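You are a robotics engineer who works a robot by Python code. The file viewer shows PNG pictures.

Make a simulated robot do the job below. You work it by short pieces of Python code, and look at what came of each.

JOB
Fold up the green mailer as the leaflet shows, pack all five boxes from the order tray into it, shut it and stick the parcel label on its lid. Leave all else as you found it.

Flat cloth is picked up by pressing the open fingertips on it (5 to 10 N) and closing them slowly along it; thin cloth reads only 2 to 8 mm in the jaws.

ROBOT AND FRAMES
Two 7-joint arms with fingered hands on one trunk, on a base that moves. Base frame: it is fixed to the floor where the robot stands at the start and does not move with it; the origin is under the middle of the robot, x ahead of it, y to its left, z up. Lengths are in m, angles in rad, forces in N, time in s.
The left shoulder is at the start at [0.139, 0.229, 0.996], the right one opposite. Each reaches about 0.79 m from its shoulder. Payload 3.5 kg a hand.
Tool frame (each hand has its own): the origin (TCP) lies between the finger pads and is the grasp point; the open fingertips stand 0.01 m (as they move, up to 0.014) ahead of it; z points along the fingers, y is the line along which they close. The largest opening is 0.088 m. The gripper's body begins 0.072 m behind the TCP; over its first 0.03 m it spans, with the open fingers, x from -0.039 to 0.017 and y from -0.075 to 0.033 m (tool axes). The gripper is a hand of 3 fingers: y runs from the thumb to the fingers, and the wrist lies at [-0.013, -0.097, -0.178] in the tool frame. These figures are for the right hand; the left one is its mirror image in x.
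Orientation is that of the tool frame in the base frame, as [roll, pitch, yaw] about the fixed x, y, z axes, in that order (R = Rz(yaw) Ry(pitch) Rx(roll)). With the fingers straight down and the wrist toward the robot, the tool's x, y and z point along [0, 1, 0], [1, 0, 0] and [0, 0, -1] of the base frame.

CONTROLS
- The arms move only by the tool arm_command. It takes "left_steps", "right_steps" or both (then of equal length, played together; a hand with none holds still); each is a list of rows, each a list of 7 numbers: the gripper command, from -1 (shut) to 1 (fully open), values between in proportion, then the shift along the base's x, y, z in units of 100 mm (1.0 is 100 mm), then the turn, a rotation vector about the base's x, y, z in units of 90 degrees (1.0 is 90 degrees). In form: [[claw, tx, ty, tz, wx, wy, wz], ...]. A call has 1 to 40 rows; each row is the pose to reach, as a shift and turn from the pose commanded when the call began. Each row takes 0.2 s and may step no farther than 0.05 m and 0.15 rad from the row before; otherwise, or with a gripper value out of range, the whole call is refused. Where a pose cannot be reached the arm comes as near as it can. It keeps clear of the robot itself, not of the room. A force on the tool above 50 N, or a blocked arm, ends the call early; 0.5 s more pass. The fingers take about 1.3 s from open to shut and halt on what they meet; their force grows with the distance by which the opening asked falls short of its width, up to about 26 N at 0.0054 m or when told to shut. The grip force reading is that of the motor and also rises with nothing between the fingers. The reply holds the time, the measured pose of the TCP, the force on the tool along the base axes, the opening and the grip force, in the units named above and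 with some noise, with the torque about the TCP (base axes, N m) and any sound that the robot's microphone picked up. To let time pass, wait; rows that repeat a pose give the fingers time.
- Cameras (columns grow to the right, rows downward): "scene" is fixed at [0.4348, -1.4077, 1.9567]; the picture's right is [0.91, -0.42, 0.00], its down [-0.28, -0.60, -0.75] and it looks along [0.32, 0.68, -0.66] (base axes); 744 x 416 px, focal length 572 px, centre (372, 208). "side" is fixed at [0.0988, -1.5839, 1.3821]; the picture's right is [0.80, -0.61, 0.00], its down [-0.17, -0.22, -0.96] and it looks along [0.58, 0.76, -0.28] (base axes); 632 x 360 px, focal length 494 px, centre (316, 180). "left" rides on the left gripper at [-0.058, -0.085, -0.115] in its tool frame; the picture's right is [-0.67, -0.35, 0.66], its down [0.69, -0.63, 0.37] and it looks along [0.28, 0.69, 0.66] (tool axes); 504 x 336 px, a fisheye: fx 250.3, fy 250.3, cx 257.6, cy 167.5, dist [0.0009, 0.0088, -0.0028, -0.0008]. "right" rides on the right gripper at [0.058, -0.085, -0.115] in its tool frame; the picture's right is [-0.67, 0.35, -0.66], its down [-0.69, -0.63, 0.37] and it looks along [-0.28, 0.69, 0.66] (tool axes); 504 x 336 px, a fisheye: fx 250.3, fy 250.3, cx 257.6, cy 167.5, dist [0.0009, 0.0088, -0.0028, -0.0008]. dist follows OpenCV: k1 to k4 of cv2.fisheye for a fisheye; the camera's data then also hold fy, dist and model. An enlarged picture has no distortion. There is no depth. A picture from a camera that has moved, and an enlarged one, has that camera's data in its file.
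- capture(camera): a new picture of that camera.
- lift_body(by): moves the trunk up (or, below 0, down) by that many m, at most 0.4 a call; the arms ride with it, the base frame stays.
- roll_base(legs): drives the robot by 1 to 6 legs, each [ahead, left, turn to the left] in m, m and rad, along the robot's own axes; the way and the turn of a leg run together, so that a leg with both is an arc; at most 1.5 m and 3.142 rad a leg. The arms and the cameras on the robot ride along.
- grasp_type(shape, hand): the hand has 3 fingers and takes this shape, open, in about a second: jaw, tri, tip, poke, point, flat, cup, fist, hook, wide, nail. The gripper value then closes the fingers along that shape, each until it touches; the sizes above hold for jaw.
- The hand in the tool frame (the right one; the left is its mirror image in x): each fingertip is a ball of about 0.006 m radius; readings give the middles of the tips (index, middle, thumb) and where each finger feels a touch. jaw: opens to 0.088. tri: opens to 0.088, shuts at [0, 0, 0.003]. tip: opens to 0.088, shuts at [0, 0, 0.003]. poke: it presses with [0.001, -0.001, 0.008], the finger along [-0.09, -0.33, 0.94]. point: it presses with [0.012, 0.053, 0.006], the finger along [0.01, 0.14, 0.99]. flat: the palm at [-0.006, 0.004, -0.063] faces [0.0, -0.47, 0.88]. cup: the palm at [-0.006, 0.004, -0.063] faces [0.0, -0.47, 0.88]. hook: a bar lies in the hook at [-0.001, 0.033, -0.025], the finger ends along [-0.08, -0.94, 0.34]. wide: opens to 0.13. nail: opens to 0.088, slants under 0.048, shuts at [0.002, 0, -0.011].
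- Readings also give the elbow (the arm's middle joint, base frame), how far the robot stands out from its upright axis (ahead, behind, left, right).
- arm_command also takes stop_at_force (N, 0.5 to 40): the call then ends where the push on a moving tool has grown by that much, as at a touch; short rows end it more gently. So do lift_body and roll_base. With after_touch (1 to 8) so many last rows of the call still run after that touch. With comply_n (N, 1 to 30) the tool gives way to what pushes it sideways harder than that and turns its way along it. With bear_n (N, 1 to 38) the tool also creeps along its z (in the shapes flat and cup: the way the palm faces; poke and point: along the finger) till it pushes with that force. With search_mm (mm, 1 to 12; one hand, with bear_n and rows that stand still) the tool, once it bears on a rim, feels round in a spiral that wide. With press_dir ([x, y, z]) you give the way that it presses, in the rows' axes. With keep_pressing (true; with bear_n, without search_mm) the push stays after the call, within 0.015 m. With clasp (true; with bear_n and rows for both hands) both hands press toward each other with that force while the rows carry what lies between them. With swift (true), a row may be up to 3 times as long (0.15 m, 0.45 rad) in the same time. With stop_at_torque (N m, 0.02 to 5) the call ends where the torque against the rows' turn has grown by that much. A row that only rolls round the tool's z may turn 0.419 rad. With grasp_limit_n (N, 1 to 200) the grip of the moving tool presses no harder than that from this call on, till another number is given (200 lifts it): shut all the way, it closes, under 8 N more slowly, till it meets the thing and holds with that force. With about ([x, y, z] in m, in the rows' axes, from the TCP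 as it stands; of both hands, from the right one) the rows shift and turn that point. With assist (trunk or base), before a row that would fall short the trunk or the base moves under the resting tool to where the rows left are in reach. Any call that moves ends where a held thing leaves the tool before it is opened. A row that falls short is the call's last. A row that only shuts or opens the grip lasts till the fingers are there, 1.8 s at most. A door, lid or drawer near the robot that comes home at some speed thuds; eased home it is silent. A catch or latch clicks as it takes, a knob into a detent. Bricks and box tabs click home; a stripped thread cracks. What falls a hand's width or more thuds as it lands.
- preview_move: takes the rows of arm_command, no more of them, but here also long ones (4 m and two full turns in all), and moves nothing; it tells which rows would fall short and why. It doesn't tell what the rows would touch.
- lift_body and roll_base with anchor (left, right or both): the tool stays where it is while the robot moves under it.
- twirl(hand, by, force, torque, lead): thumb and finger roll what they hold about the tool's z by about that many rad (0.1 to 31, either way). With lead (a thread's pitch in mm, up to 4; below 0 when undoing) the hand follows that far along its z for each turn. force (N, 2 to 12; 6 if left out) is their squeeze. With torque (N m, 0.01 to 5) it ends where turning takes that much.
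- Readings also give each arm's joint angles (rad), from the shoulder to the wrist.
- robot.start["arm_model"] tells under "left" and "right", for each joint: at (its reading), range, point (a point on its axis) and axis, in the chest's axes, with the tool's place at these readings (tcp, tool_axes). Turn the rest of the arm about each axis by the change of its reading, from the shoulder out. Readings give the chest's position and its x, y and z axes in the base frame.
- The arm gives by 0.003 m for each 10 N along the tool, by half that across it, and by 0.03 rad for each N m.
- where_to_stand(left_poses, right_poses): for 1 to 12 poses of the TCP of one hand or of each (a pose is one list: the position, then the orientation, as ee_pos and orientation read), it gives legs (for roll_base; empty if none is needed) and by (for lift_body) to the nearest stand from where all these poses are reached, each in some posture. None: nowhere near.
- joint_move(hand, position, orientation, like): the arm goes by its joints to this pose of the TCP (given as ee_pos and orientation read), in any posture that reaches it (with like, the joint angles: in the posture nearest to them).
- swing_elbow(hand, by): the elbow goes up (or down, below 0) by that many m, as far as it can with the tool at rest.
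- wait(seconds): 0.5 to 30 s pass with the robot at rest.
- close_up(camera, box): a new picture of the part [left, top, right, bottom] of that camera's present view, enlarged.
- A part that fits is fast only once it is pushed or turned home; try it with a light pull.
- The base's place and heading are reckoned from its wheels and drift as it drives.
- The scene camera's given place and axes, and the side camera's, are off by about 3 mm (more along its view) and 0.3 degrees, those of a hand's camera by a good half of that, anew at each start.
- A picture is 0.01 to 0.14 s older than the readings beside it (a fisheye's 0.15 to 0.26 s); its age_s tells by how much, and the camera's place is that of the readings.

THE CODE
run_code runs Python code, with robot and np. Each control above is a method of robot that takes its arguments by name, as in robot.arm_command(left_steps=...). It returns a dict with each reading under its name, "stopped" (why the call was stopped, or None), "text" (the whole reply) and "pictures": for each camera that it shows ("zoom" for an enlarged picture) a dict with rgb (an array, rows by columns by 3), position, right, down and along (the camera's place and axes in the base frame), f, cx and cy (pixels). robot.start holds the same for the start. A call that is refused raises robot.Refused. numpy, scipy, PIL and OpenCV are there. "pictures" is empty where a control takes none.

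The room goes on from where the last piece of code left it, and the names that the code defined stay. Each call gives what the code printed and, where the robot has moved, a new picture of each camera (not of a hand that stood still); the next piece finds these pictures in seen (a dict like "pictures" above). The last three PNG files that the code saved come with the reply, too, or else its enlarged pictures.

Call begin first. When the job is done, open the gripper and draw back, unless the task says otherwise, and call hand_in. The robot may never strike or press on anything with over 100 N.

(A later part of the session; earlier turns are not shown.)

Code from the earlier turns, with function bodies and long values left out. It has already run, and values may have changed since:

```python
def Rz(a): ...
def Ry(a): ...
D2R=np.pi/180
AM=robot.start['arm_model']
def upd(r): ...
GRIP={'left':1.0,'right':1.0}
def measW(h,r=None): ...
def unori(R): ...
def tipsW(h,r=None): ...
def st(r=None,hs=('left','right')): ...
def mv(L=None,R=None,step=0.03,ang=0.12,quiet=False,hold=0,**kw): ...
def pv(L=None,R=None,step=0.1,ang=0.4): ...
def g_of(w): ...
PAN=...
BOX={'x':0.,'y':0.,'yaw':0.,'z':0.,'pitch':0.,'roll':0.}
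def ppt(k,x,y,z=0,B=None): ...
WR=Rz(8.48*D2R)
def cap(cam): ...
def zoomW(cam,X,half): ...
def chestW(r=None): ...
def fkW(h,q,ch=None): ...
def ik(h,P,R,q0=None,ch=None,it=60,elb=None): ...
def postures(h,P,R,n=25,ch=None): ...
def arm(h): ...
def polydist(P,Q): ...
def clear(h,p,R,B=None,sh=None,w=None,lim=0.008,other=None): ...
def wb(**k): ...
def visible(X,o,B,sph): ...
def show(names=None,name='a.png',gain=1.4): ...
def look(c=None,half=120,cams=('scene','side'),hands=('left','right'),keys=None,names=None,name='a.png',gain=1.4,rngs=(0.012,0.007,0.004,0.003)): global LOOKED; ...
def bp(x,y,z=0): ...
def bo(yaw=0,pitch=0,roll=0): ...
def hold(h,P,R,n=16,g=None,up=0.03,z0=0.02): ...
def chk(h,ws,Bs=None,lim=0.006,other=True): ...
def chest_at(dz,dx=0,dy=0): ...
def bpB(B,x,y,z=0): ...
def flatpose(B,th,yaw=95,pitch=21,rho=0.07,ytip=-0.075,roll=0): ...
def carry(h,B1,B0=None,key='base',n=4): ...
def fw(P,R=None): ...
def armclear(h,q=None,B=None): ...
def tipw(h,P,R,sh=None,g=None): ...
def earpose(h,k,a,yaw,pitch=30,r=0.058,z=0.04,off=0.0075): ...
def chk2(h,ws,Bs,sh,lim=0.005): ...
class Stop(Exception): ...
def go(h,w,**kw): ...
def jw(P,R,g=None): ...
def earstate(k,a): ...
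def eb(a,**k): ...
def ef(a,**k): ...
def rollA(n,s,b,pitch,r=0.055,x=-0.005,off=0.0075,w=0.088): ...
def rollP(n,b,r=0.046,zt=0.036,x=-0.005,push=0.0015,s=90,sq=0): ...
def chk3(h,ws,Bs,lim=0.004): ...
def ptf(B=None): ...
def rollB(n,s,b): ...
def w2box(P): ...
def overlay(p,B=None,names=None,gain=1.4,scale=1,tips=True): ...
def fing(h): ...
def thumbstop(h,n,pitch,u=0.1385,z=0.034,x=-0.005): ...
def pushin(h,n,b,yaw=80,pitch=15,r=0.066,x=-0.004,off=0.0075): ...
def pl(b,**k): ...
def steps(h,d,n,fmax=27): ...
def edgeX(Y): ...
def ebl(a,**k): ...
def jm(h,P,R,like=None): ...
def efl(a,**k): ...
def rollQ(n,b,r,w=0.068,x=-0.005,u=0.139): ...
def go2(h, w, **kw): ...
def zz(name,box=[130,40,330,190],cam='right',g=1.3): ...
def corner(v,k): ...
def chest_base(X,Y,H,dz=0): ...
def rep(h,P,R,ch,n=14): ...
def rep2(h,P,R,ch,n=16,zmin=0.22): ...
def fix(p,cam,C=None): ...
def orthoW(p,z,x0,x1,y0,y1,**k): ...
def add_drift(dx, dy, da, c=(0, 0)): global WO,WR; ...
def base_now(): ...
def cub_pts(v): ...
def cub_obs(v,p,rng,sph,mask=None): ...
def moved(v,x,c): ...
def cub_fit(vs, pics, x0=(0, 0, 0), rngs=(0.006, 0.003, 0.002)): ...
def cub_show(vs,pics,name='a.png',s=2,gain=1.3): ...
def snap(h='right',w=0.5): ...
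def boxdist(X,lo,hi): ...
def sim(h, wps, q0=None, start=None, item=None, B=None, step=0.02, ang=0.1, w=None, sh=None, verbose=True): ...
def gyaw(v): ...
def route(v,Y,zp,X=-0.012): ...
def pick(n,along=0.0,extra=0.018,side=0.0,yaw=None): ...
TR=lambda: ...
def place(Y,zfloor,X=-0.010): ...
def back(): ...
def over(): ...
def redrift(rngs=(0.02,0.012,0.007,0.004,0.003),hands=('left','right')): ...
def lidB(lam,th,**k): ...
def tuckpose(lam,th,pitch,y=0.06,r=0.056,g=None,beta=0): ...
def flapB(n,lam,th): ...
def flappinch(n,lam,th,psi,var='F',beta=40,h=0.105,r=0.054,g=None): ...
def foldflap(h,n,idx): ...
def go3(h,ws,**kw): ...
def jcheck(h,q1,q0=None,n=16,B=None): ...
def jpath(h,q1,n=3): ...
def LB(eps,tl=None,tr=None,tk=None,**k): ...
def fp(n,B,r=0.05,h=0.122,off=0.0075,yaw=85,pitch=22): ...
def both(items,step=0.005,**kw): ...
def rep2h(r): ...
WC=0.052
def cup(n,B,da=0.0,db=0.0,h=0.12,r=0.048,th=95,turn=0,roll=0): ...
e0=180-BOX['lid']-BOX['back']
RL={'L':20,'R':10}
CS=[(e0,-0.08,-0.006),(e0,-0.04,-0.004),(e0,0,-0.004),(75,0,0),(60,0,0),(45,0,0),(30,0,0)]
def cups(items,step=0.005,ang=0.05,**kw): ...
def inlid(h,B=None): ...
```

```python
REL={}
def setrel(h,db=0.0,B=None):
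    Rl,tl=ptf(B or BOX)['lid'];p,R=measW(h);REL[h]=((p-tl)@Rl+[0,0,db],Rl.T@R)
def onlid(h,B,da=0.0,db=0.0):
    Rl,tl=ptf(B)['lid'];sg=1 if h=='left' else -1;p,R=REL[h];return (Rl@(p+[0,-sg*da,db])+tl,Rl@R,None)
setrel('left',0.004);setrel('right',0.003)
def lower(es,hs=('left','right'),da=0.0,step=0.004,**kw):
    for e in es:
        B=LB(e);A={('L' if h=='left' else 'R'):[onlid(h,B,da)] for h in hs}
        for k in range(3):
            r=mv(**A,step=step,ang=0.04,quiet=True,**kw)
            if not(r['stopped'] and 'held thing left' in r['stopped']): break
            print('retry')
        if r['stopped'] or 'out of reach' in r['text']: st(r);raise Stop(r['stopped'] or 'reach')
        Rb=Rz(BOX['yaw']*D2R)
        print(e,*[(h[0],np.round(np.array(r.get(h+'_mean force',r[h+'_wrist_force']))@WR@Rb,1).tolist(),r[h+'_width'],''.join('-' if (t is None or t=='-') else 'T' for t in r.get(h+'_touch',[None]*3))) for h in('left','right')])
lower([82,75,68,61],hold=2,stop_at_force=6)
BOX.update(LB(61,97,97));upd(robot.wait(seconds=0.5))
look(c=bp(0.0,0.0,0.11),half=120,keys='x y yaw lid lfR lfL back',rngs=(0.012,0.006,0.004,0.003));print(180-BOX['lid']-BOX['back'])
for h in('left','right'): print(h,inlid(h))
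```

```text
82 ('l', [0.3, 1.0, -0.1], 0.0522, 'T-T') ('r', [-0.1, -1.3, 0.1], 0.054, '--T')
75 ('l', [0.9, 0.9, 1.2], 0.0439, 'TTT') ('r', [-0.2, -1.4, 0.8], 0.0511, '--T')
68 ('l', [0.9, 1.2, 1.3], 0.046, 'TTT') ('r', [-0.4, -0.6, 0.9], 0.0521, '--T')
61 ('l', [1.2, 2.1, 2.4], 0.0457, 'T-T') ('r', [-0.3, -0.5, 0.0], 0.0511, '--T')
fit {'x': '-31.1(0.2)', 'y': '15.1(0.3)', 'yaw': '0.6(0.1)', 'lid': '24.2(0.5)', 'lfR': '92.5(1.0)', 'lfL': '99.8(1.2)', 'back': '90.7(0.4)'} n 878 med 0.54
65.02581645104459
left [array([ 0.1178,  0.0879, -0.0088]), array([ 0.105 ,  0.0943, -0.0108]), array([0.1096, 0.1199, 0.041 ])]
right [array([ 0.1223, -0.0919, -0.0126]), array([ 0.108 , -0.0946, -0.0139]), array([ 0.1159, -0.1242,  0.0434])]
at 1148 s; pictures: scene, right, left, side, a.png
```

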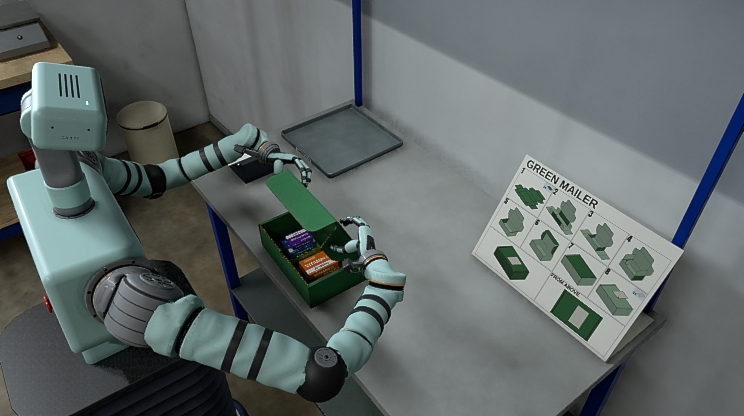

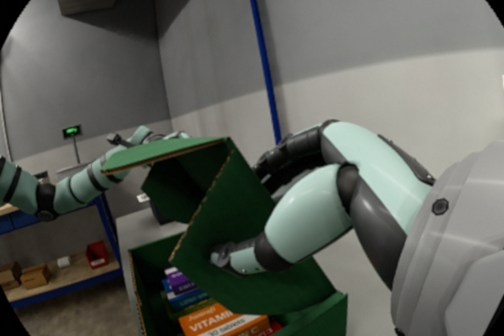

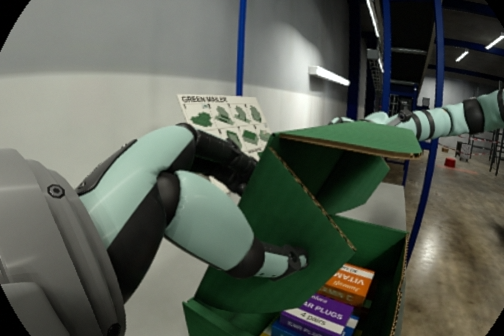

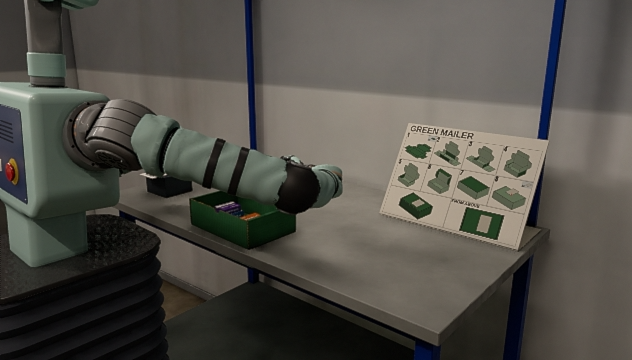

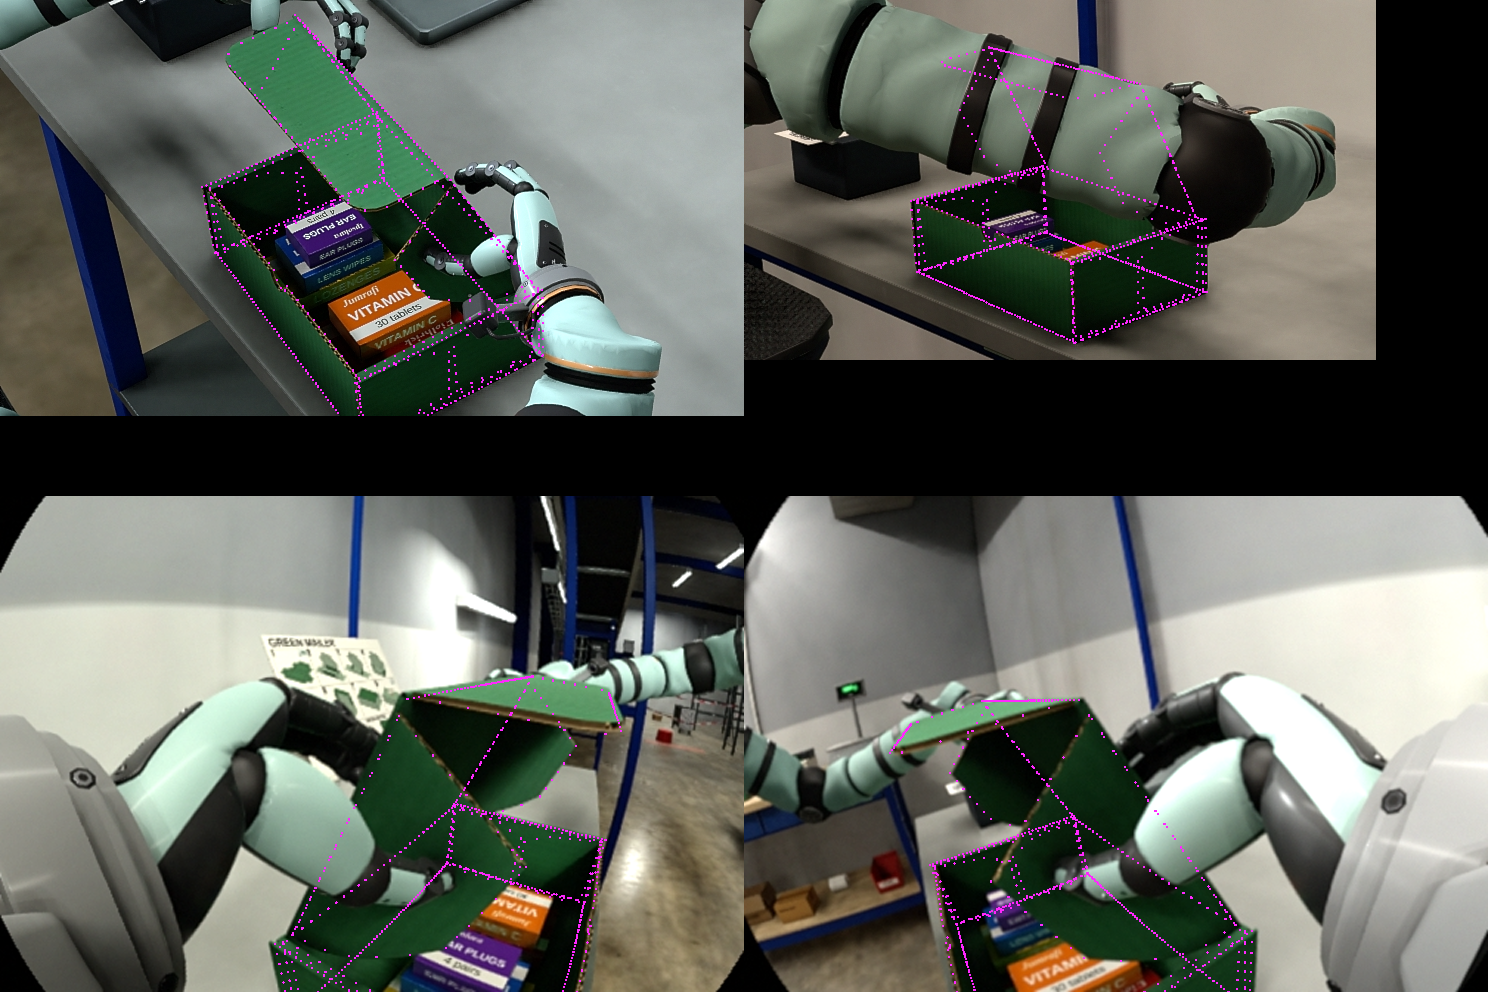

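```python
setrel('left',0.0);setrel('right',0.004);REL['right'][0][1]+=0.002
lower([60,55,50,45],hold=2,stop_at_force=6)
BOX.update(LB(46,97,96));upd(robot.wait(seconds=0.5))
look(c=bp(0.0,0.0,0.09),half=110,keys='x y yaw lid lfR lfL back',rngs=(0.012,0.006,0.004,0.003));print(180-BOX['lid']-BOX['back'])
for h in('left','right'): print(h,inlid(h))
```

```text
60 ('l', [1.0, 1.6, 1.2], 0.0459, 'T-T') ('r', [0.3, -1.1, 0.5], 0.0512, 'T-T')
55 ('l', [0.2, 2.4, 2.0], 0.0462, 'T-T') ('r', [0.4, -1.3, 0.5], 0.0555, 'T-T')
50 ('l', [0.8, 0.8, 0.8], 0.0466, 'T-T') ('r', [0.4, -0.6, 0.4], 0.051, 'T-T')
45 ('l', [1.5, 2.1, 1.6], 0.0462, 'T-T') ('r', [-0.8, -1.1, 0.1], 0.0537, '--T')
fit {'x': '-33.0(0.2)', 'y': '15.6(0.4)', 'yaw': '0.3(0.1)', 'lid': '42.6(0.4)', 'lfR': '93.1(1.0)', 'lfL': '98.2(1.3)', 'back': '91.2(0.3)'} n 800 med 0.8
46.21442595487167
left [array([ 0.1162,  0.0868, -0.0066]), array([ 0.1032,  0.0934, -0.0084]), array([0.1071, 0.1189, 0.0435])]
right [array([ 0.12  , -0.0901, -0.009 ]), array([ 0.1056, -0.0922, -0.0105]), array([ 0.1114, -0.123 ,  0.0467])]
at 1154 s; pictures: scene, right, left, side, a.png
```

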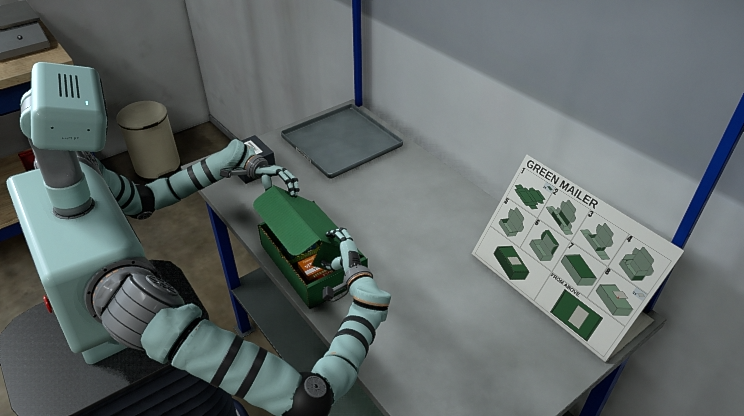

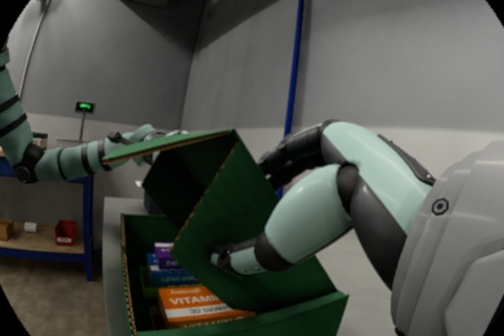

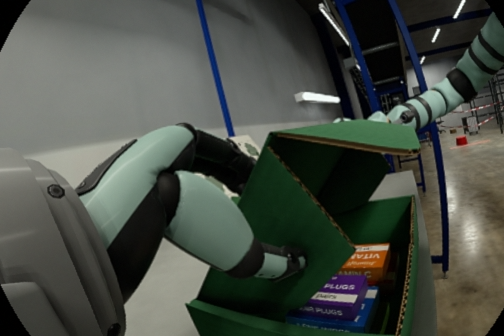

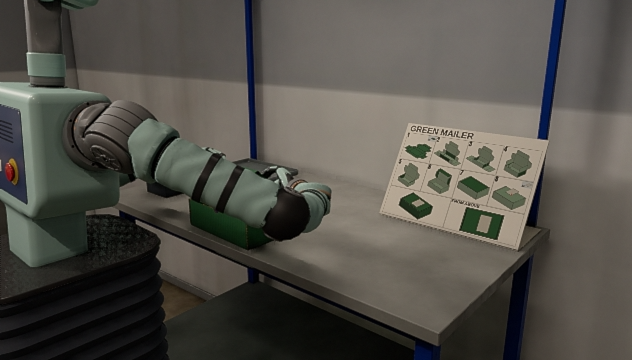

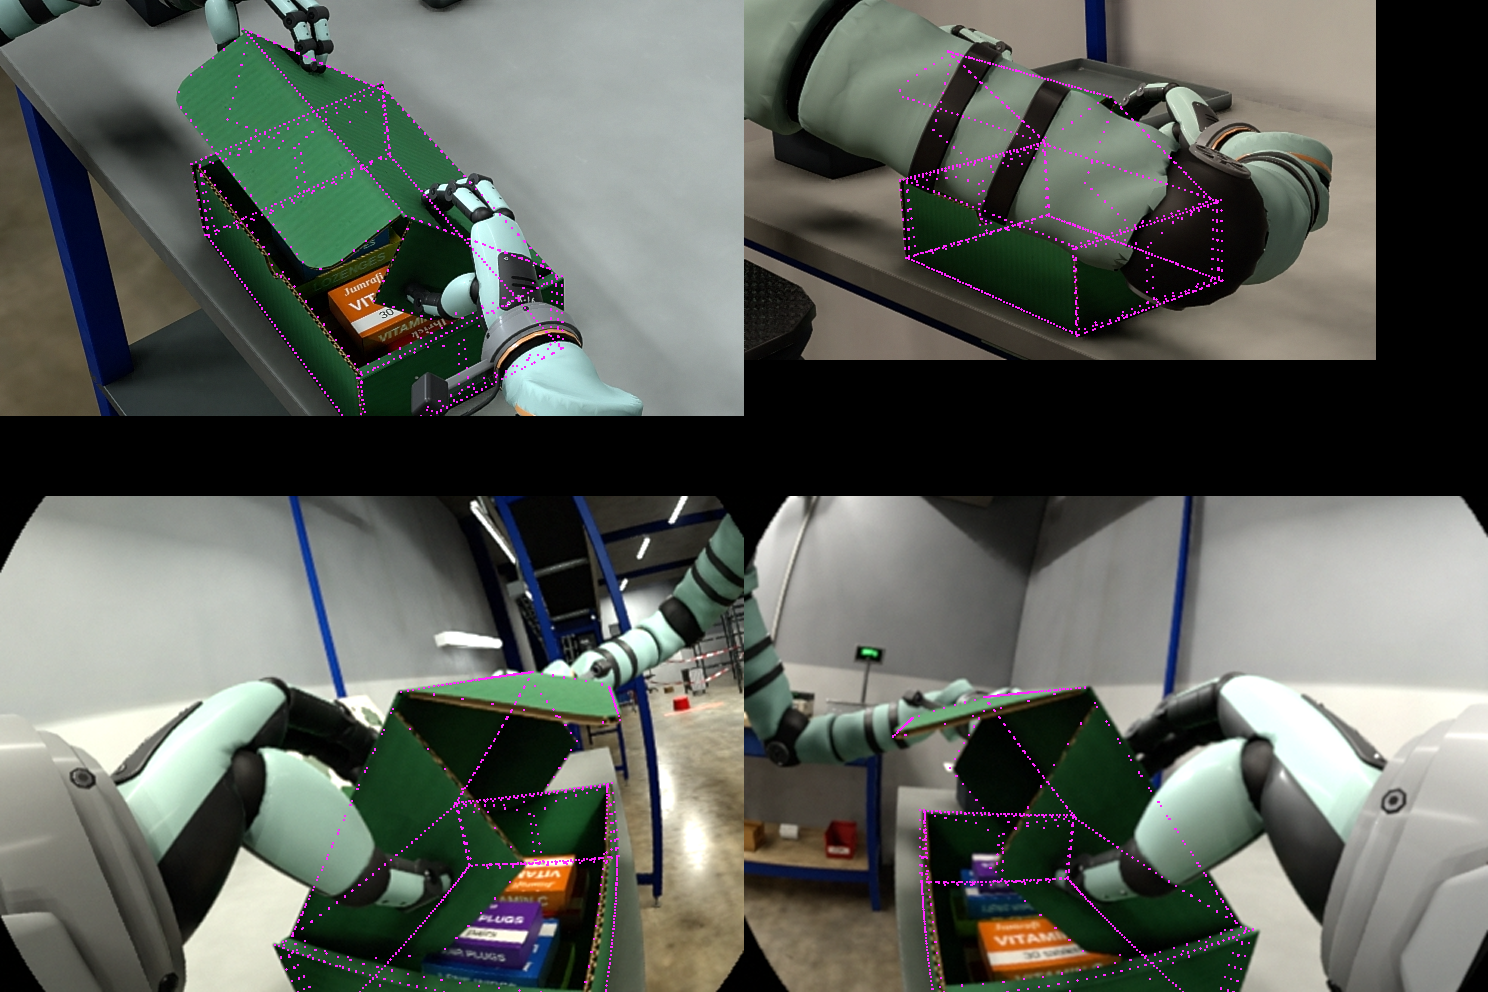

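```python
setrel('left',0.0);setrel('right',0.001)
lower([41,36,32],hold=2,stop_at_force=6)
BOX.update(LB(32,97,94));upd(robot.wait(seconds=0.5))
look(c=bp(0.0,0.0,0.08),half=100,keys='x y yaw lid lfR lfL back tuck',rngs=(0.010,0.006,0.004,0.003));print(180-BOX['lid']-BOX['back'])
for h in('left','right'): print(h,inlid(h));arm(h)
def cage(B,beta=45,y=-0.02,w=0.072,d=0.018,off=0.0075,lift=0.0):
    F=ppt('back',0.0837+0.0778-d,y,-off,B);D=w+0.012
    hs=np.linspace(0.02,0.12,400);As=np.array([ppt('lid',0.1615+h_,y,-0.0075-lift,B) for h_ in (0.02,0.12)]);P=As[0]+np.outer((hs-0.02)/0.1,As[1]-As[0])
    i=np.argmin(abs(np.linalg.norm(P-F,axis=1)-D));A=P[i];yy=(F-A)/np.linalg.norm(F-A);ey=Rz(BOX['yaw']*D2R)@[0,1,0];z0=np.cross(ey,yy)
    z=z0*np.cos(beta*D2R)+ey*np.sin(beta*D2R);R=np.c_[np.cross(yy,z),yy,z]
    return ((A+F)/2-R@[0,0,0.003],R,g_of(w))
for e in (32,20):
  for beta in (45,60):
    w=cage(LB(e),beta);q,er,pts=ik('right',w[0],w[1]);lim=np.array(AM['right']['range']);print(e,beta,np.round(w2box(w[0]),3),np.round(w[1][:,2],2),np.round(q,1),round(er,4),np.round(pts[3],2),clear('right',w[0],w[1],LB(e),sh='jaw',w=0.072,lim=0.008))
```

```text
41 ('l', [0.1, 1.6, 1.4], 0.0468, 'T-T') ('r', [0.6, -1.3, 0.3], 0.0514, 'T-T')
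36 ('l', [-0.2, 1.9, 1.7], 0.0463, 'T-T') ('r', [-1.0, -1.3, 0.2], 0.0525, '--T')
32 ('l', [0.1, 0.5, 1.8], 0.0464, 'T-T') ('r', [0.0, -1.5, 0.3], 0.0518, '--T')
fit {'x': '-34.3(0.2)', 'y': '15.1(0.5)', 'yaw': '0.1(0.1)', 'lid': '57.8(0.4)', 'lfR': '95.2(1.2)', 'lfL': '100.3(2.3)', 'back': '90.5(0.3)', 'tuck': '65.1(0.7)'} n 708 med 0.67
31.77241690122078
left [array([ 0.1169,  0.0872, -0.0075]), array([ 0.1039,  0.0939, -0.0091]), array([0.1099, 0.1187, 0.0425])]
left q [ 0.319  0.375 -0.04   1.651  2.222 -1.332 -0.581] elbow [-0.3759  0.3493  0.0935] trunk [-0.287, 0.168]
right [array([ 0.1192, -0.089 , -0.0082]), array([ 0.1047, -0.0917, -0.0097]), array([ 0.1096, -0.1218,  0.0471])]
right q [ 0.583  0.927 -0.792  1.595 -0.476  0.881  1.398] elbow [-0.3156 -0.4444  0.2023] trunk [-0.287, 0.168]
32 45 [ 0.062 -0.022  0.092] [-0.5   0.71 -0.5 ] [ 1.9  0.5 -2.5  1.2  0.4  0.7  3. ] 0.0202 [-0.16 -0.23  0.43] {'mid:back': -4.5, 'index:back': 2.5, 'thumb:lid': 0.7, 'index:lid': 7.6}
32 60 [ 0.062 -0.023  0.092] [-0.35  0.87 -0.35] [ 1.8  0.5 -2.5  1.3  0.6  0.6  3. ] 0.0 [-0.16 -0.26  0.43] {'mid:back': -5.5, 'palm:back': 2.9, 'index:back': 3.1, 'mid:lid': 7.2, 'thumb:lid': 0.5, 'palm:lid': 2.9, 'index:lid': 6.8}
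20 45 [ 0.057 -0.022  0.087] [-0.41  0.71 -0.58] [ 1.9  0.5 -2.5  1.3  0.5  0.5  3. ] 0.0001 [-0.16 -0.23  0.45] {'mid:back': -3.7, 'index:back': 2.0, 'thumb:lid': 0.7, 'index:lid': 5.0}
20 60 [ 0.057 -0.023  0.087] [-0.29  0.87 -0.41] [ 1.7  0.7 -2.2  1.4  0.5  0.3  3. ] 0.0001 [-0.16 -0.31  0.4 ] {'mid:back': -4.5, 'palm:back': 0.3, 'index:back': 2.5, 'mid:lid': 3.9, 'thumb:lid': 0.5, 'palm:lid': 0.3, 'index:lid': 4.1}
at 1159 s; pictures: scene, right, left, side, a.png
```

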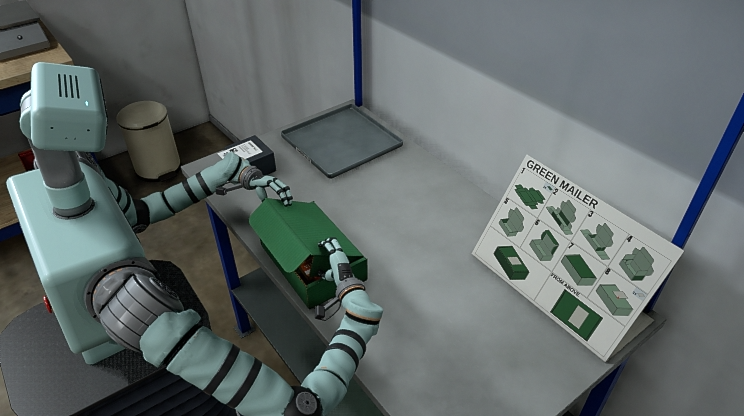

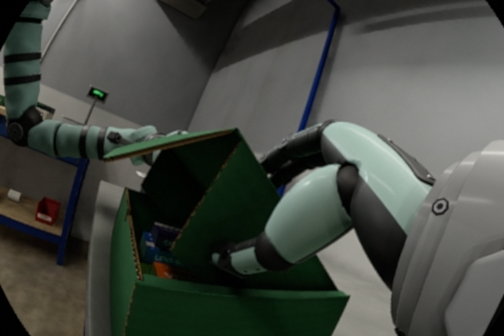

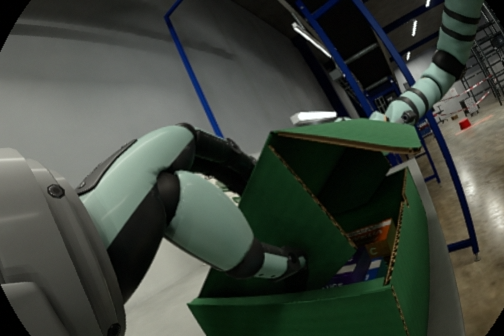

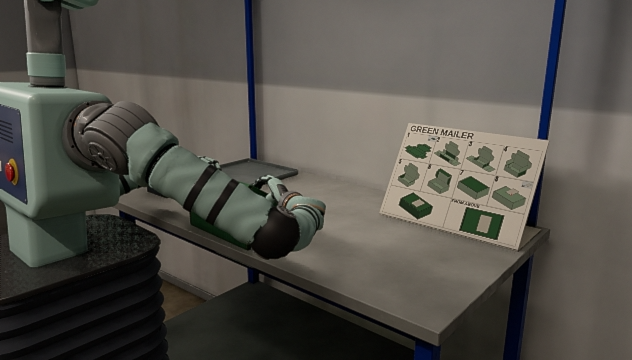

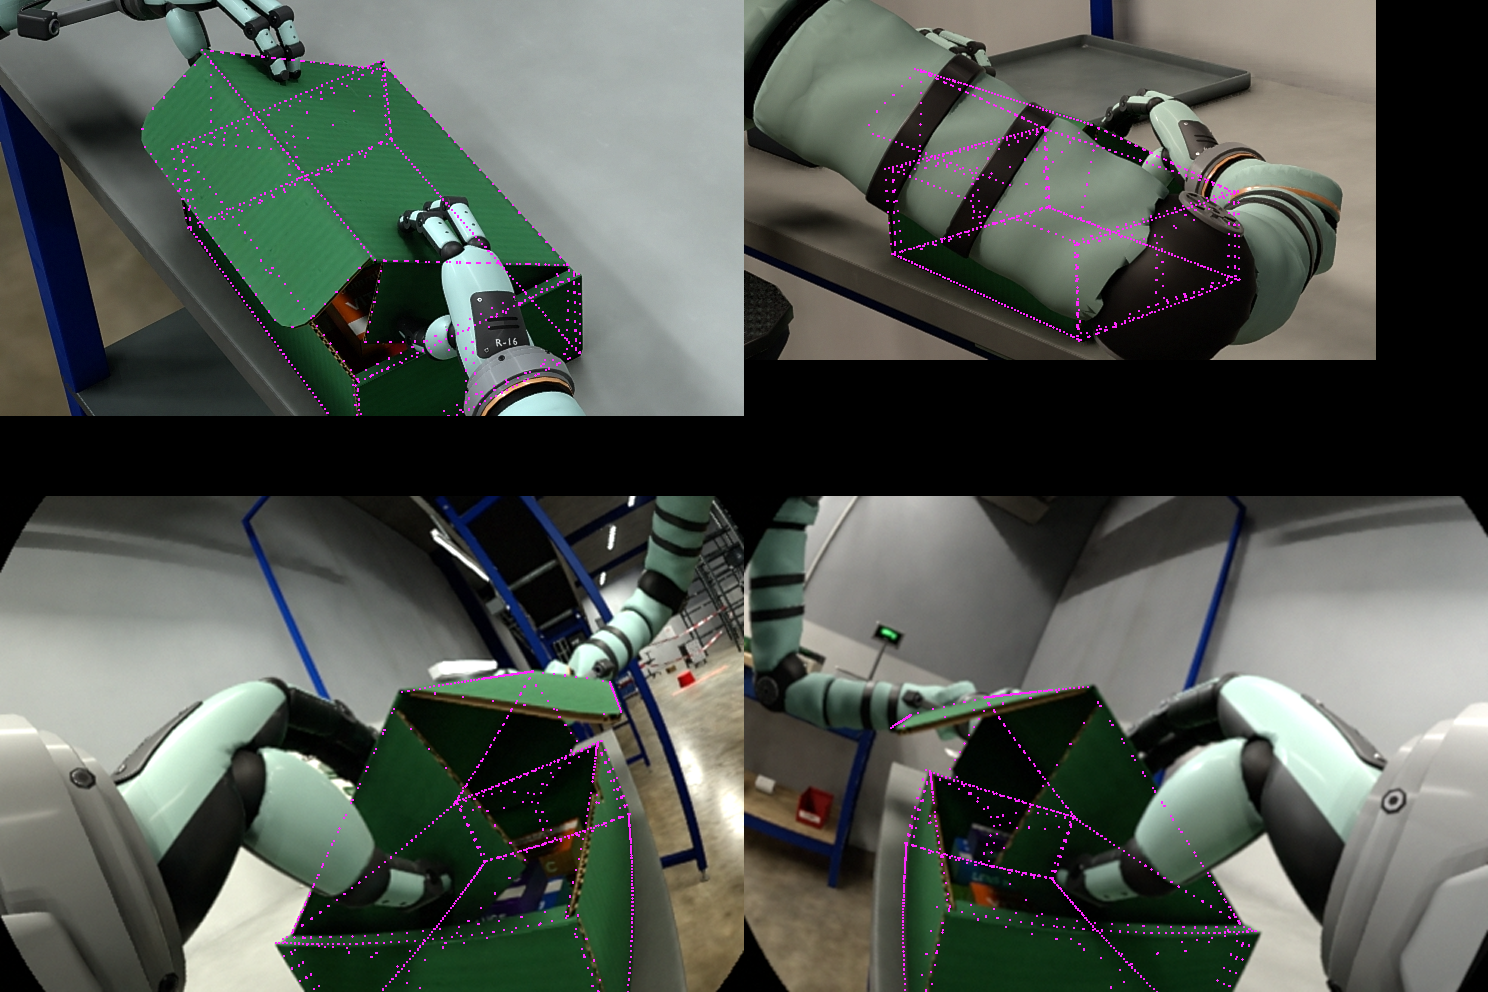

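```python
import inspect
print(BOX)
st()
```

```text
{'x': -0.034312249501523534, 'y': 0.015065962531148842, 'yaw': 0.13547615609100103, 'z': 0.0, 'pitch': 0.0, 'roll': 0.0, 'front': 92.73964421584883, 'back': 90.47141309154618, 'lid': 57.756170007233045, 'tuck': 65.1334561750045, 'efL': 91.84466077029666, 'ebL': 91.73462998315966, 'lfL': 100.28043401396373, 'sL': 89.2839986392141, 'tL': 45.0, 'iL': 45.0, 'efR': 90.0, 'ebR': 90.0, 'lfR': 95.17852701984259, 'sR': 90.1138634531599, 'tR': 90.0, 'iR': 90.0, 'bR': 90.0, 'bL': 90.0}
t=1158.7 stop=None
 l p=[-0.0545  0.1217  0.125 ] o=[-50.   50.4 -28. ] F=[0.1 0.7 1.7] w=0.0464 g=0.6 tip0=[-0.0469  0.1022  0.1472]
 r p=[-0.0564 -0.0927  0.1239] o=[48.6 50.5 38.4] F=[ 0.1 -1.3  0. ] w=0.0519 g=0.1 tip0=[-0.0481 -0.074   0.149 ]
  > left_mean force: [0.39, 0.64, 1.25]
  > left_touch: [[-0.0063, 0.0256, 0.0062], -, [-0.0008, -0.0276, 0.0067]]
  > right_mean force: [0.96, -1.86, -0.26]
  > right_touch: [-, -, [-0.0003, -0.0289, 0.0069]]
at 1159 s; pictures: none, as the robot has not moved
```

```python
from PIL import Image
ims=[]
for cam in ['scene','side']:
    p=zoomW(cam,bp(0,0,0.08),110)
    ims.append(p)
print(type(ims[0]), ims[0].keys() if hasattr(ims[0],'keys') else '')
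```

```text
<class 'dict'> dict_keys(['position', 'right', 'down', 'along', 'f', 'cx', 'cy', 'age_s', 'rgb'])
at 1159 s; pictures: 1246_zoom.png, 1247_zoom.png
```

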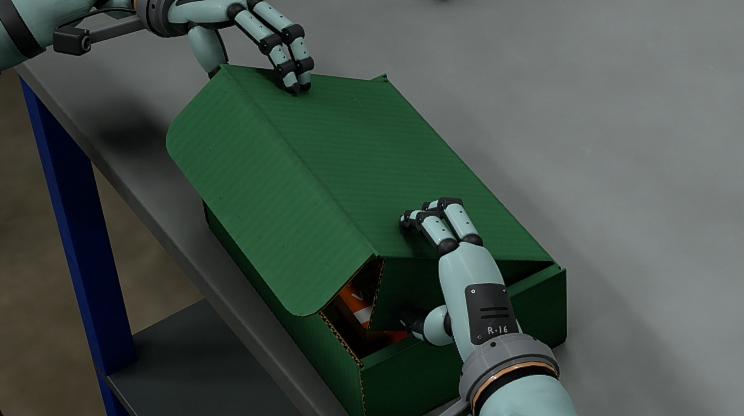

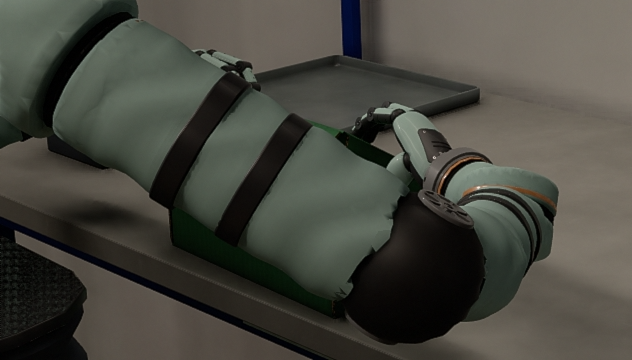

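```python
print({k:PAN[k] for k in ['lid','tuck','lfL','front','back','sL']})
ps=[cap(c) for c in ['scene','left','right']]
for i,p in enumerate(ps):
    im=np.clip((p['rgb']/255.)**0.8*1.3*255,0,255).astype(np.uint8)
    Image.fromarray(im).resize((im.shape[1]*2,im.shape[0]*2),Image.LANCZOS).save(f'v{i}.png')
```

```text
{'lid': ('back', (0.1615, 0), (1, 0), [(0.1615, -0.1187), (0.325, -0.1187), (0.325, 0.1187), (0.1615, 0.1187)]), 'tuck': ('lid', (0.325, 0), (1, 0), [(0.325, -0.114), (0.376, -0.114), (0.3905, -0.108), (0.3965, -0.094), (0.3965, 0.094), (0.3905, 0.108), (0.376, 0.114), (0.325, 0.114)]), 'lfL': ('lid', (0, 0.1187), (0, 1), [(0.1645, 0.1187), (0.1655, 0.127), (0.171, 0.14), (0.181, 0.153), (0.196, 0.165), (0.214, 0.177), (0.233, 0.187), (0.294, 0.187), (0.318, 0.1187)]), 'front': ('base', (-0.0837, 0), (-1, 0), [(-0.0837, -0.1265), (-0.1612, -0.1265), (-0.1612, -0.011), (-0.153, -0.007), (-0.15, 0), (-0.153, 0.007), (-0.1612, 0.011), (-0.1612, 0.1265), (-0.0837, 0.1265)]), 'back': ('base', (0.0837, 0), (1, 0), [(0.0837, -0.1265), (0.1615, -0.1265), (0.1615, 0.1265), (0.0837, 0.1265)]), 'sL': ('base', (0, 0.13), (0, 1), [(-0.085, 0.13), (-0.085, 0.208), (0.085, 0.208), (0.085, 0.13)])}
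at 1159 s; pictures: v0.png, v1.png, v2.png
```

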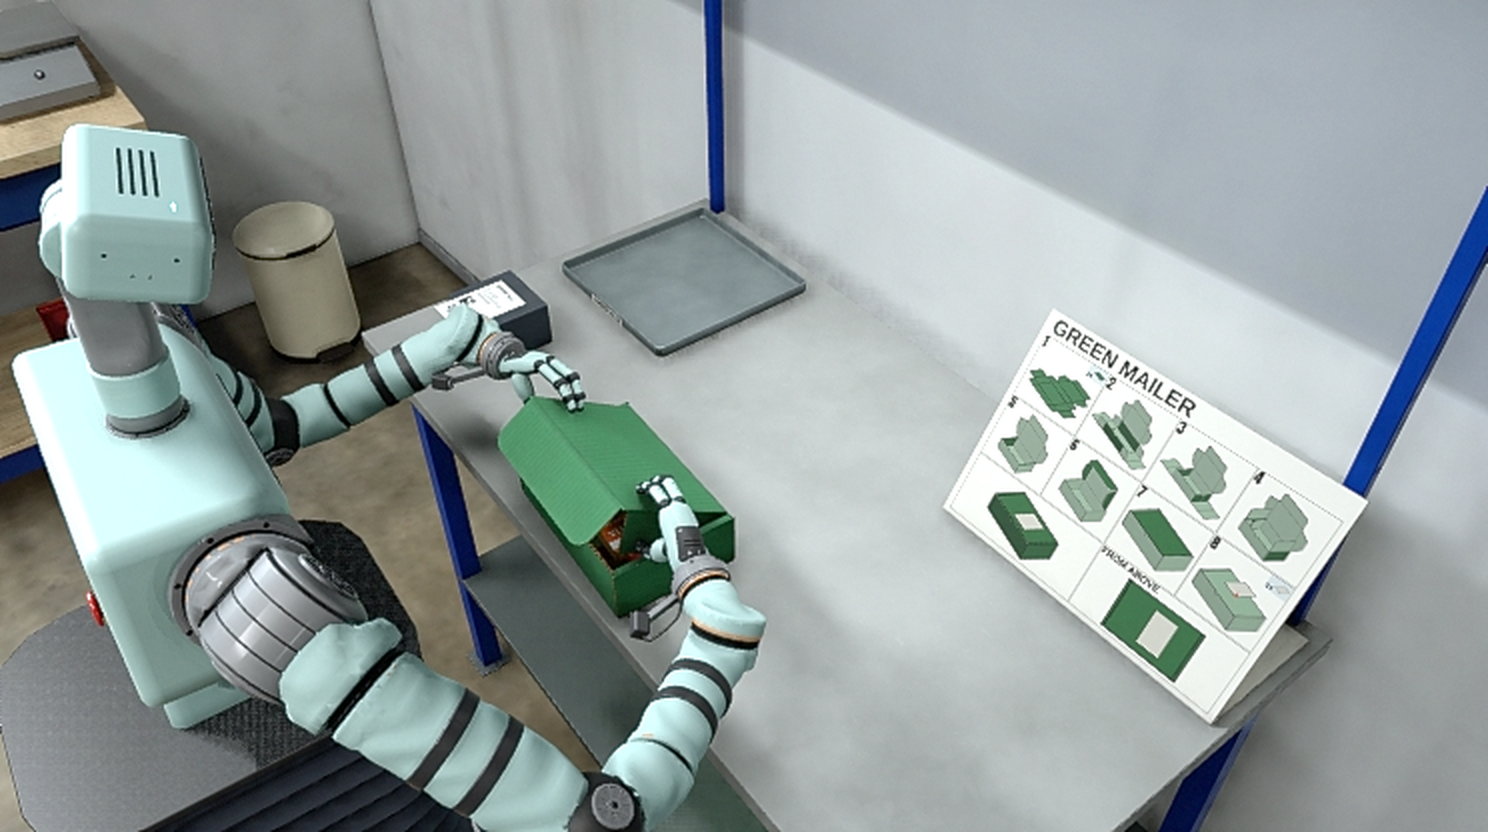

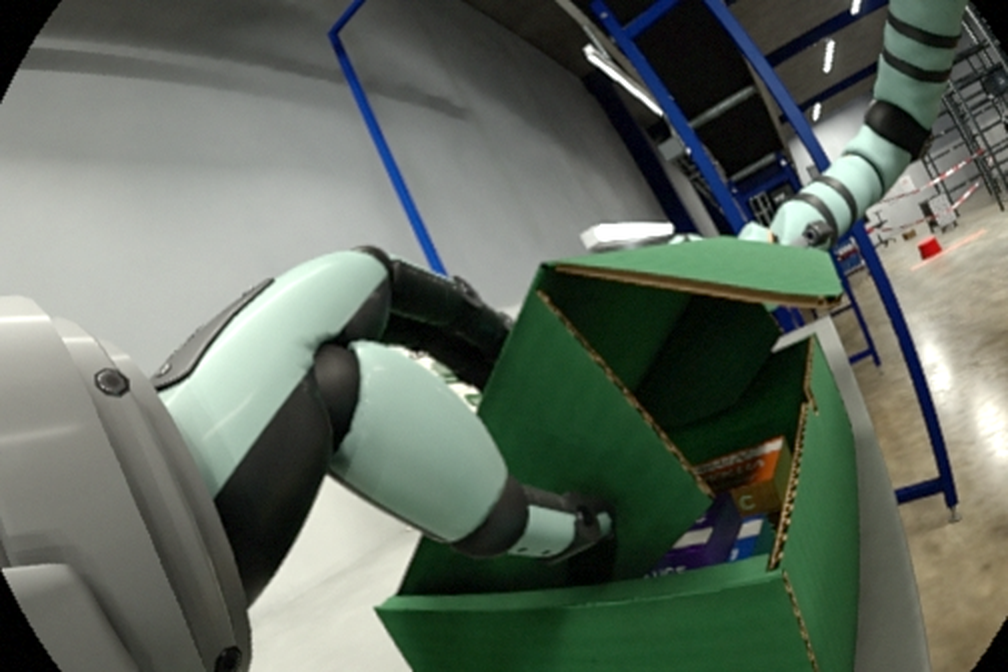

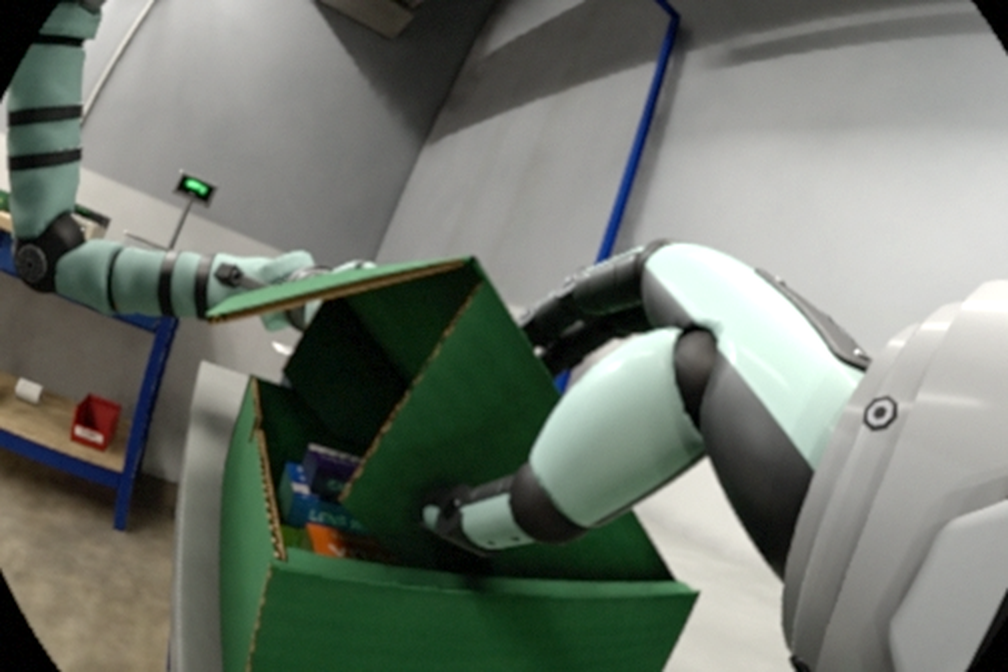

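```python
def fcup(B,th=None,y=0.0,r=0.045,w=0.063,gap=0.0,dn=0.0,yaw=0.0):
    # fingers on the lid, thumb on the tuck; gap lifts the thumb off, dn lifts the fingers off
    B=dict(B)
    if th is not None: B['tuck']=th
    Rl,tl=ptf(B)['lid'];eh=Rl[:,0];en=-Rl[:,2];D=w+0.012
    A=ppt('tuck',0.325+r,y,-0.0075-gap,B);O=ppt('lid',0.325,y,-0.0075-dn,B)
    a=(A-O)@eh;n=(A-O)@en;F=O+eh*(a-np.sqrt(D*D-n*n))
    yy=(F-A)/D;ey=Rz(B['yaw']*D2R)@[0,1,0];z=np.cross(ey,yy);R=np.c_[np.cross(yy,z),yy,z]
    if yaw: R=R@Ry(yaw*D2R)
    return ((A+F)/2-R@[0,0,0.003],R,g_of(w))
print(inlid('left'),inlid('right'))
for e,th in [(32,65),(32,107),(25,107),(20,107)]:
    B=LB(e,tk=th);w=fcup(B)
    print(e,th,w[0],unori(w[1]),clear('right',w[0],w[1],B,w=0.063,other=True))
    for m,q,el in postures('right',w[0],w[1],n=14)[:4]: print('   ',round(m,2),np.round(q,2),np.round(el,2))
p,R=measW('right');Rl,tl=ptf()['lid'];en=-Rl[:,2];ey=np.array([0,1.,0])
w1=(p-0.012*ey+0.002*en,R);w2=(p-0.04*ey+0.012*en,R);w3=(p-0.07*ey+[0,0,0.06],R)
for w in (w1,w2,w3): print(clear('right',w[0],w[1],wb(lfR=90),w=0.052))
B=LB(32,tk=65);wa=fcup(B,gap=0.02,dn=0.03);wb_=fcup(B)
q=sim('right',[w1,w2,w3,(np.array([-0.07,-0.13,0.25]),R),(wa[0]+[0,0,0.05],wa[1]),wa,wb_,fcup(LB(32,tk=107)),fcup(LB(20,tk=107))],w=0.06)
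```

```text
[array([ 0.1169,  0.0872, -0.0075]), array([ 0.1039,  0.0939, -0.0091]), array([0.1099, 0.1187, 0.0425])] [array([ 0.1192, -0.089 , -0.0082]), array([ 0.1047, -0.0917, -0.0097]), array([ 0.1096, -0.1218,  0.0471])]
32 65 [-0.0946  0.0149  0.154 ] [0.1355 4.979  0.    ] {'mid:lid': 0.0, 'index:lid': 0.0, 'thumb:tuck': 0.9}
    0.3 [ 2.44  0.29 -2.27  2.08 -2.31  0.92 -0.87] [-0.24 -0.13  0.57]
    0.19 [ 0.56 -0.21 -0.54  2.06  0.58 -2.52  1.5 ] [-0.33 -0.14  0.11]
    0.19 [ 0.55 -0.21 -0.53  2.06  0.57 -2.52  1.49] [-0.33 -0.14  0.11]
    0.18 [ 0.55 -0.22 -0.53  2.06  0.55 -2.51  1.47] [-0.33 -0.14  0.11]
32 107 [-0.0729  0.015   0.1356] [ 0.1355 12.6698  0.    ] {'mid:lid': -0.0, 'index:lid': -0.0, 'thumb:tuck': 0.5}
    0.31 [ 0.53 -0.09 -0.62  2.03  0.37 -2.21  1.41] [-0.33 -0.17  0.1 ]
    0.17 [ 0.43 -0.23 -0.55  2.03  0.17 -2.08  1.17] [-0.36 -0.14  0.09]
    0.14 [ 0.41 -0.26 -0.54  2.02  0.13 -2.05  1.12] [-0.37 -0.13  0.09]
    0.12 [ 0.4  -0.28 -0.53  2.02  0.1  -2.03  1.09] [-0.37 -0.13  0.09]
25 107 [-0.0788  0.015   0.1203] [ 0.1355 19.6698  0.    ] {'mid:lid': 0.0, 'index:lid': 0.0, 'thumb:tuck': 0.5}
    0.39 [ 0.46 -0.01 -0.74  2.06  0.18 -2.03  1.41] [-0.34 -0.2   0.08]
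    0.26 [ 0.35 -0.15 -0.66  2.06  0.   -1.89  1.17] [-0.38 -0.17  0.08]
    0.18 [ 0.28 -0.23 -0.63  2.05 -0.09 -1.81  1.05] [-0.4  -0.15  0.08]
    0.16 [ 0.27 -0.25 -0.62  2.05 -0.11 -1.78  1.02] [-0.4  -0.14  0.08]
20 107 [-0.0819  0.015   0.1091] [ 0.1355 24.6698 -0.    ] {'mid:lid': 0.0, 'index:lid': 0.0, 'thumb:tuck': 0.5}
    0.41 [ 0.39  0.01 -0.79  2.07 -0.   -1.87  1.37] [-0.36 -0.21  0.08]
    0.33 [ 0.31 -0.07 -0.74  2.06 -0.1  -1.77  1.22] [-0.39 -0.19  0.07]
    0.24 [ 0.23 -0.17 -0.69  2.06 -0.21 -1.66  1.07] [-0.41 -0.16  0.07]
    0.17 [ 0.17 -0.23 -0.66  2.05 -0.27 -1.59  0.98] [-0.43 -0.15  0.07]
{'mid:lid': 4.9, 'index:lid': 2.9, 'thumb:lfR': 7.0, 'index:lfR': 7.9}
{}
{}
0 mg 0.95 err 0.0000 e [-0.31 -0.45  0.2 ] [ 0.6  0.9 -0.8  1.6 -0.5  0.9  1.4] {'hand:lid': 8, 'hand:lfR': 12, 'hand:sR': 12, 'hand:tR': 12, 'hand:iR': 15}
1 mg 0.97 err 0.0000 e [-0.32 -0.46  0.22] [ 0.6  1.  -0.8  1.5 -0.5  1.   1.4] {'hand:lid': 13, 'hand:lfR': 14, 'hand:sR': 23, 'hand:tR': 23}
2 mg 0.88 err 0.0000 e [-0.33 -0.48  0.25] [ 0.6  1.1 -0.7  1.6 -0.4  1.   1.4] {}
3 mg 0.67 err 0.0000 e [-0.33 -0.49  0.28] [ 0.6  1.2 -0.7  1.8 -0.4  0.8  1.6] {}
4 mg 0.03 err 0.0006 e [-0.4 -0.1  0.1] [ 0.3 -0.4 -0.7  2.3 -0.2 -1.9  0.9] {'arm:table': 8}
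5 mg 0.08 err 0.0000 e [-0.41 -0.14  0.08] [ 0.2 -0.2 -0.8  2.2 -0.3 -1.8  1. ] {'arm:table': 7, 'hand:tuck': 23}
6 mg 0.03 err 0.0000 e [-0.36 -0.1   0.11] [ 0.5 -0.4 -0.5  2.   0.3 -2.3  1.2] {'arm:table': 14, 'hand:lid': 2, 'hand:tuck': 3}
7 mg 0.12 err 0.0000 e [-0.35 -0.15  0.09] [ 0.5 -0.2 -0.6  2.   0.2 -2.1  1.2] {'arm:table': 24, 'hand:lid': 2, 'hand:tuck': -7}
8 mg 0.29 err 0.0000 e [-0.36 -0.21  0.08] [ 0.4  0.  -0.8  2.1  0.  -1.9  1.4] {'arm:table': 8, 'hand:front': 11, 'hand:lid': -7, 'hand:tuck': -12}
at 1159 s; pictures: none, as the robot has not moved
```

```python
r=go2('right',[w1],step=0.004,hold=2)
r=go2('right',[w2],step=0.008,hold=2)
r=go2('right',[w3],step=0.015,hold=3)
st()
look(keys='x y yaw lid tuck back front lfL lfR',half=100,rngs=(0.008,0.005,0.003))
```

```text
t=1160.0 stop=None
 r p=[-0.0569 -0.1054  0.1265] o=[48.6 50.6 38.5] F=[ 0.6 -0.3 -0.6] w=0.0515 g=0.0 tip0=[-0.0485 -0.0868  0.1516]
  > left_mean force: [0.47, 0.31, 1.03]
  > left_touch: [[-0.0057, 0.0253, 0.0054], -, [-0.0015, -0.0275, 0.0073]]
  > right_mean force: [0.53, 0.08, -0.06]
  > right joints allow a turn about the tool's z of: [2.094, -6.283]
t=1161.3 stop=None
 r p=[-0.0519 -0.1302  0.1328] o=[48.6 50.6 38.5] F=[-0.2 -0.1 -0.1] w=0.0514 g=0.1 tip0=[-0.0435 -0.1115  0.1579]
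  > left_mean force: [-0.07, 1.11, 1.26]
  > left_touch: [[-0.0064, 0.0263, 0.0063], -, [-0.001, -0.027, 0.0066]]
  > right_mean force: [-0.1, 0.04, 0.02]
  > right joints allow a turn about the tool's z of: [1.92, -5.061]
t=1163.0 stop=None
 r p=[-0.0548 -0.1641  0.1848] o=[48.6 50.6 38.5] F=[-0.4 -0.7 -0.2] w=0.0514 g=0.1 tip0=[-0.0465 -0.1455  0.2099]
  > left_mean force: [0.65, 1.11, 1.45]
  > left_touch: [[-0.0063, 0.0265, 0.0061], -, [-0.001, -0.0273, 0.0062]]
  > right_mean force: [0.16, 0.09, 0.27]
  > right joints allow a turn about the tool's z of: [1.745, -5.236]
t=1163.0 stop=None
 l p=[-0.0546  0.1218  0.1251] o=[-50.   50.4 -28. ] F=[-0.1  1.1  1.4] w=0.0464 g=0.1 tip0=[-0.047   0.1023  0.1473]
 r p=[-0.0548 -0.1641  0.1848] o=[48.6 50.6 38.5] F=[-0.4 -0.7 -0.2] w=0.0514 g=0.1 tip0=[-0.0465 -0.1455  0.2099]
  > left_mean force: [0.65, 1.11, 1.45]
  > left_touch: [[-0.0063, 0.0265, 0.0061], -, [-0.001, -0.0273, 0.0062]]
  > right_mean force: [0.16, 0.09, 0.27]
  > right joints allow a turn about the tool's z of: [1.745, -5.236]
fit {'x': '-34.9(0.2)', 'y': '14.5(0.4)', 'yaw': '0.2(0.1)', 'lid': '57.2(0.4)', 'tuck': '65.1(0.8)', 'back': '90.7(0.3)', 'front': '92.7(0.4)', 'lfL': '96.7(2.4)', 'lfR': '89.0(1.3)'} n 780 med 0.56
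at 1163 s; pictures: scene, right, side, a.png
```

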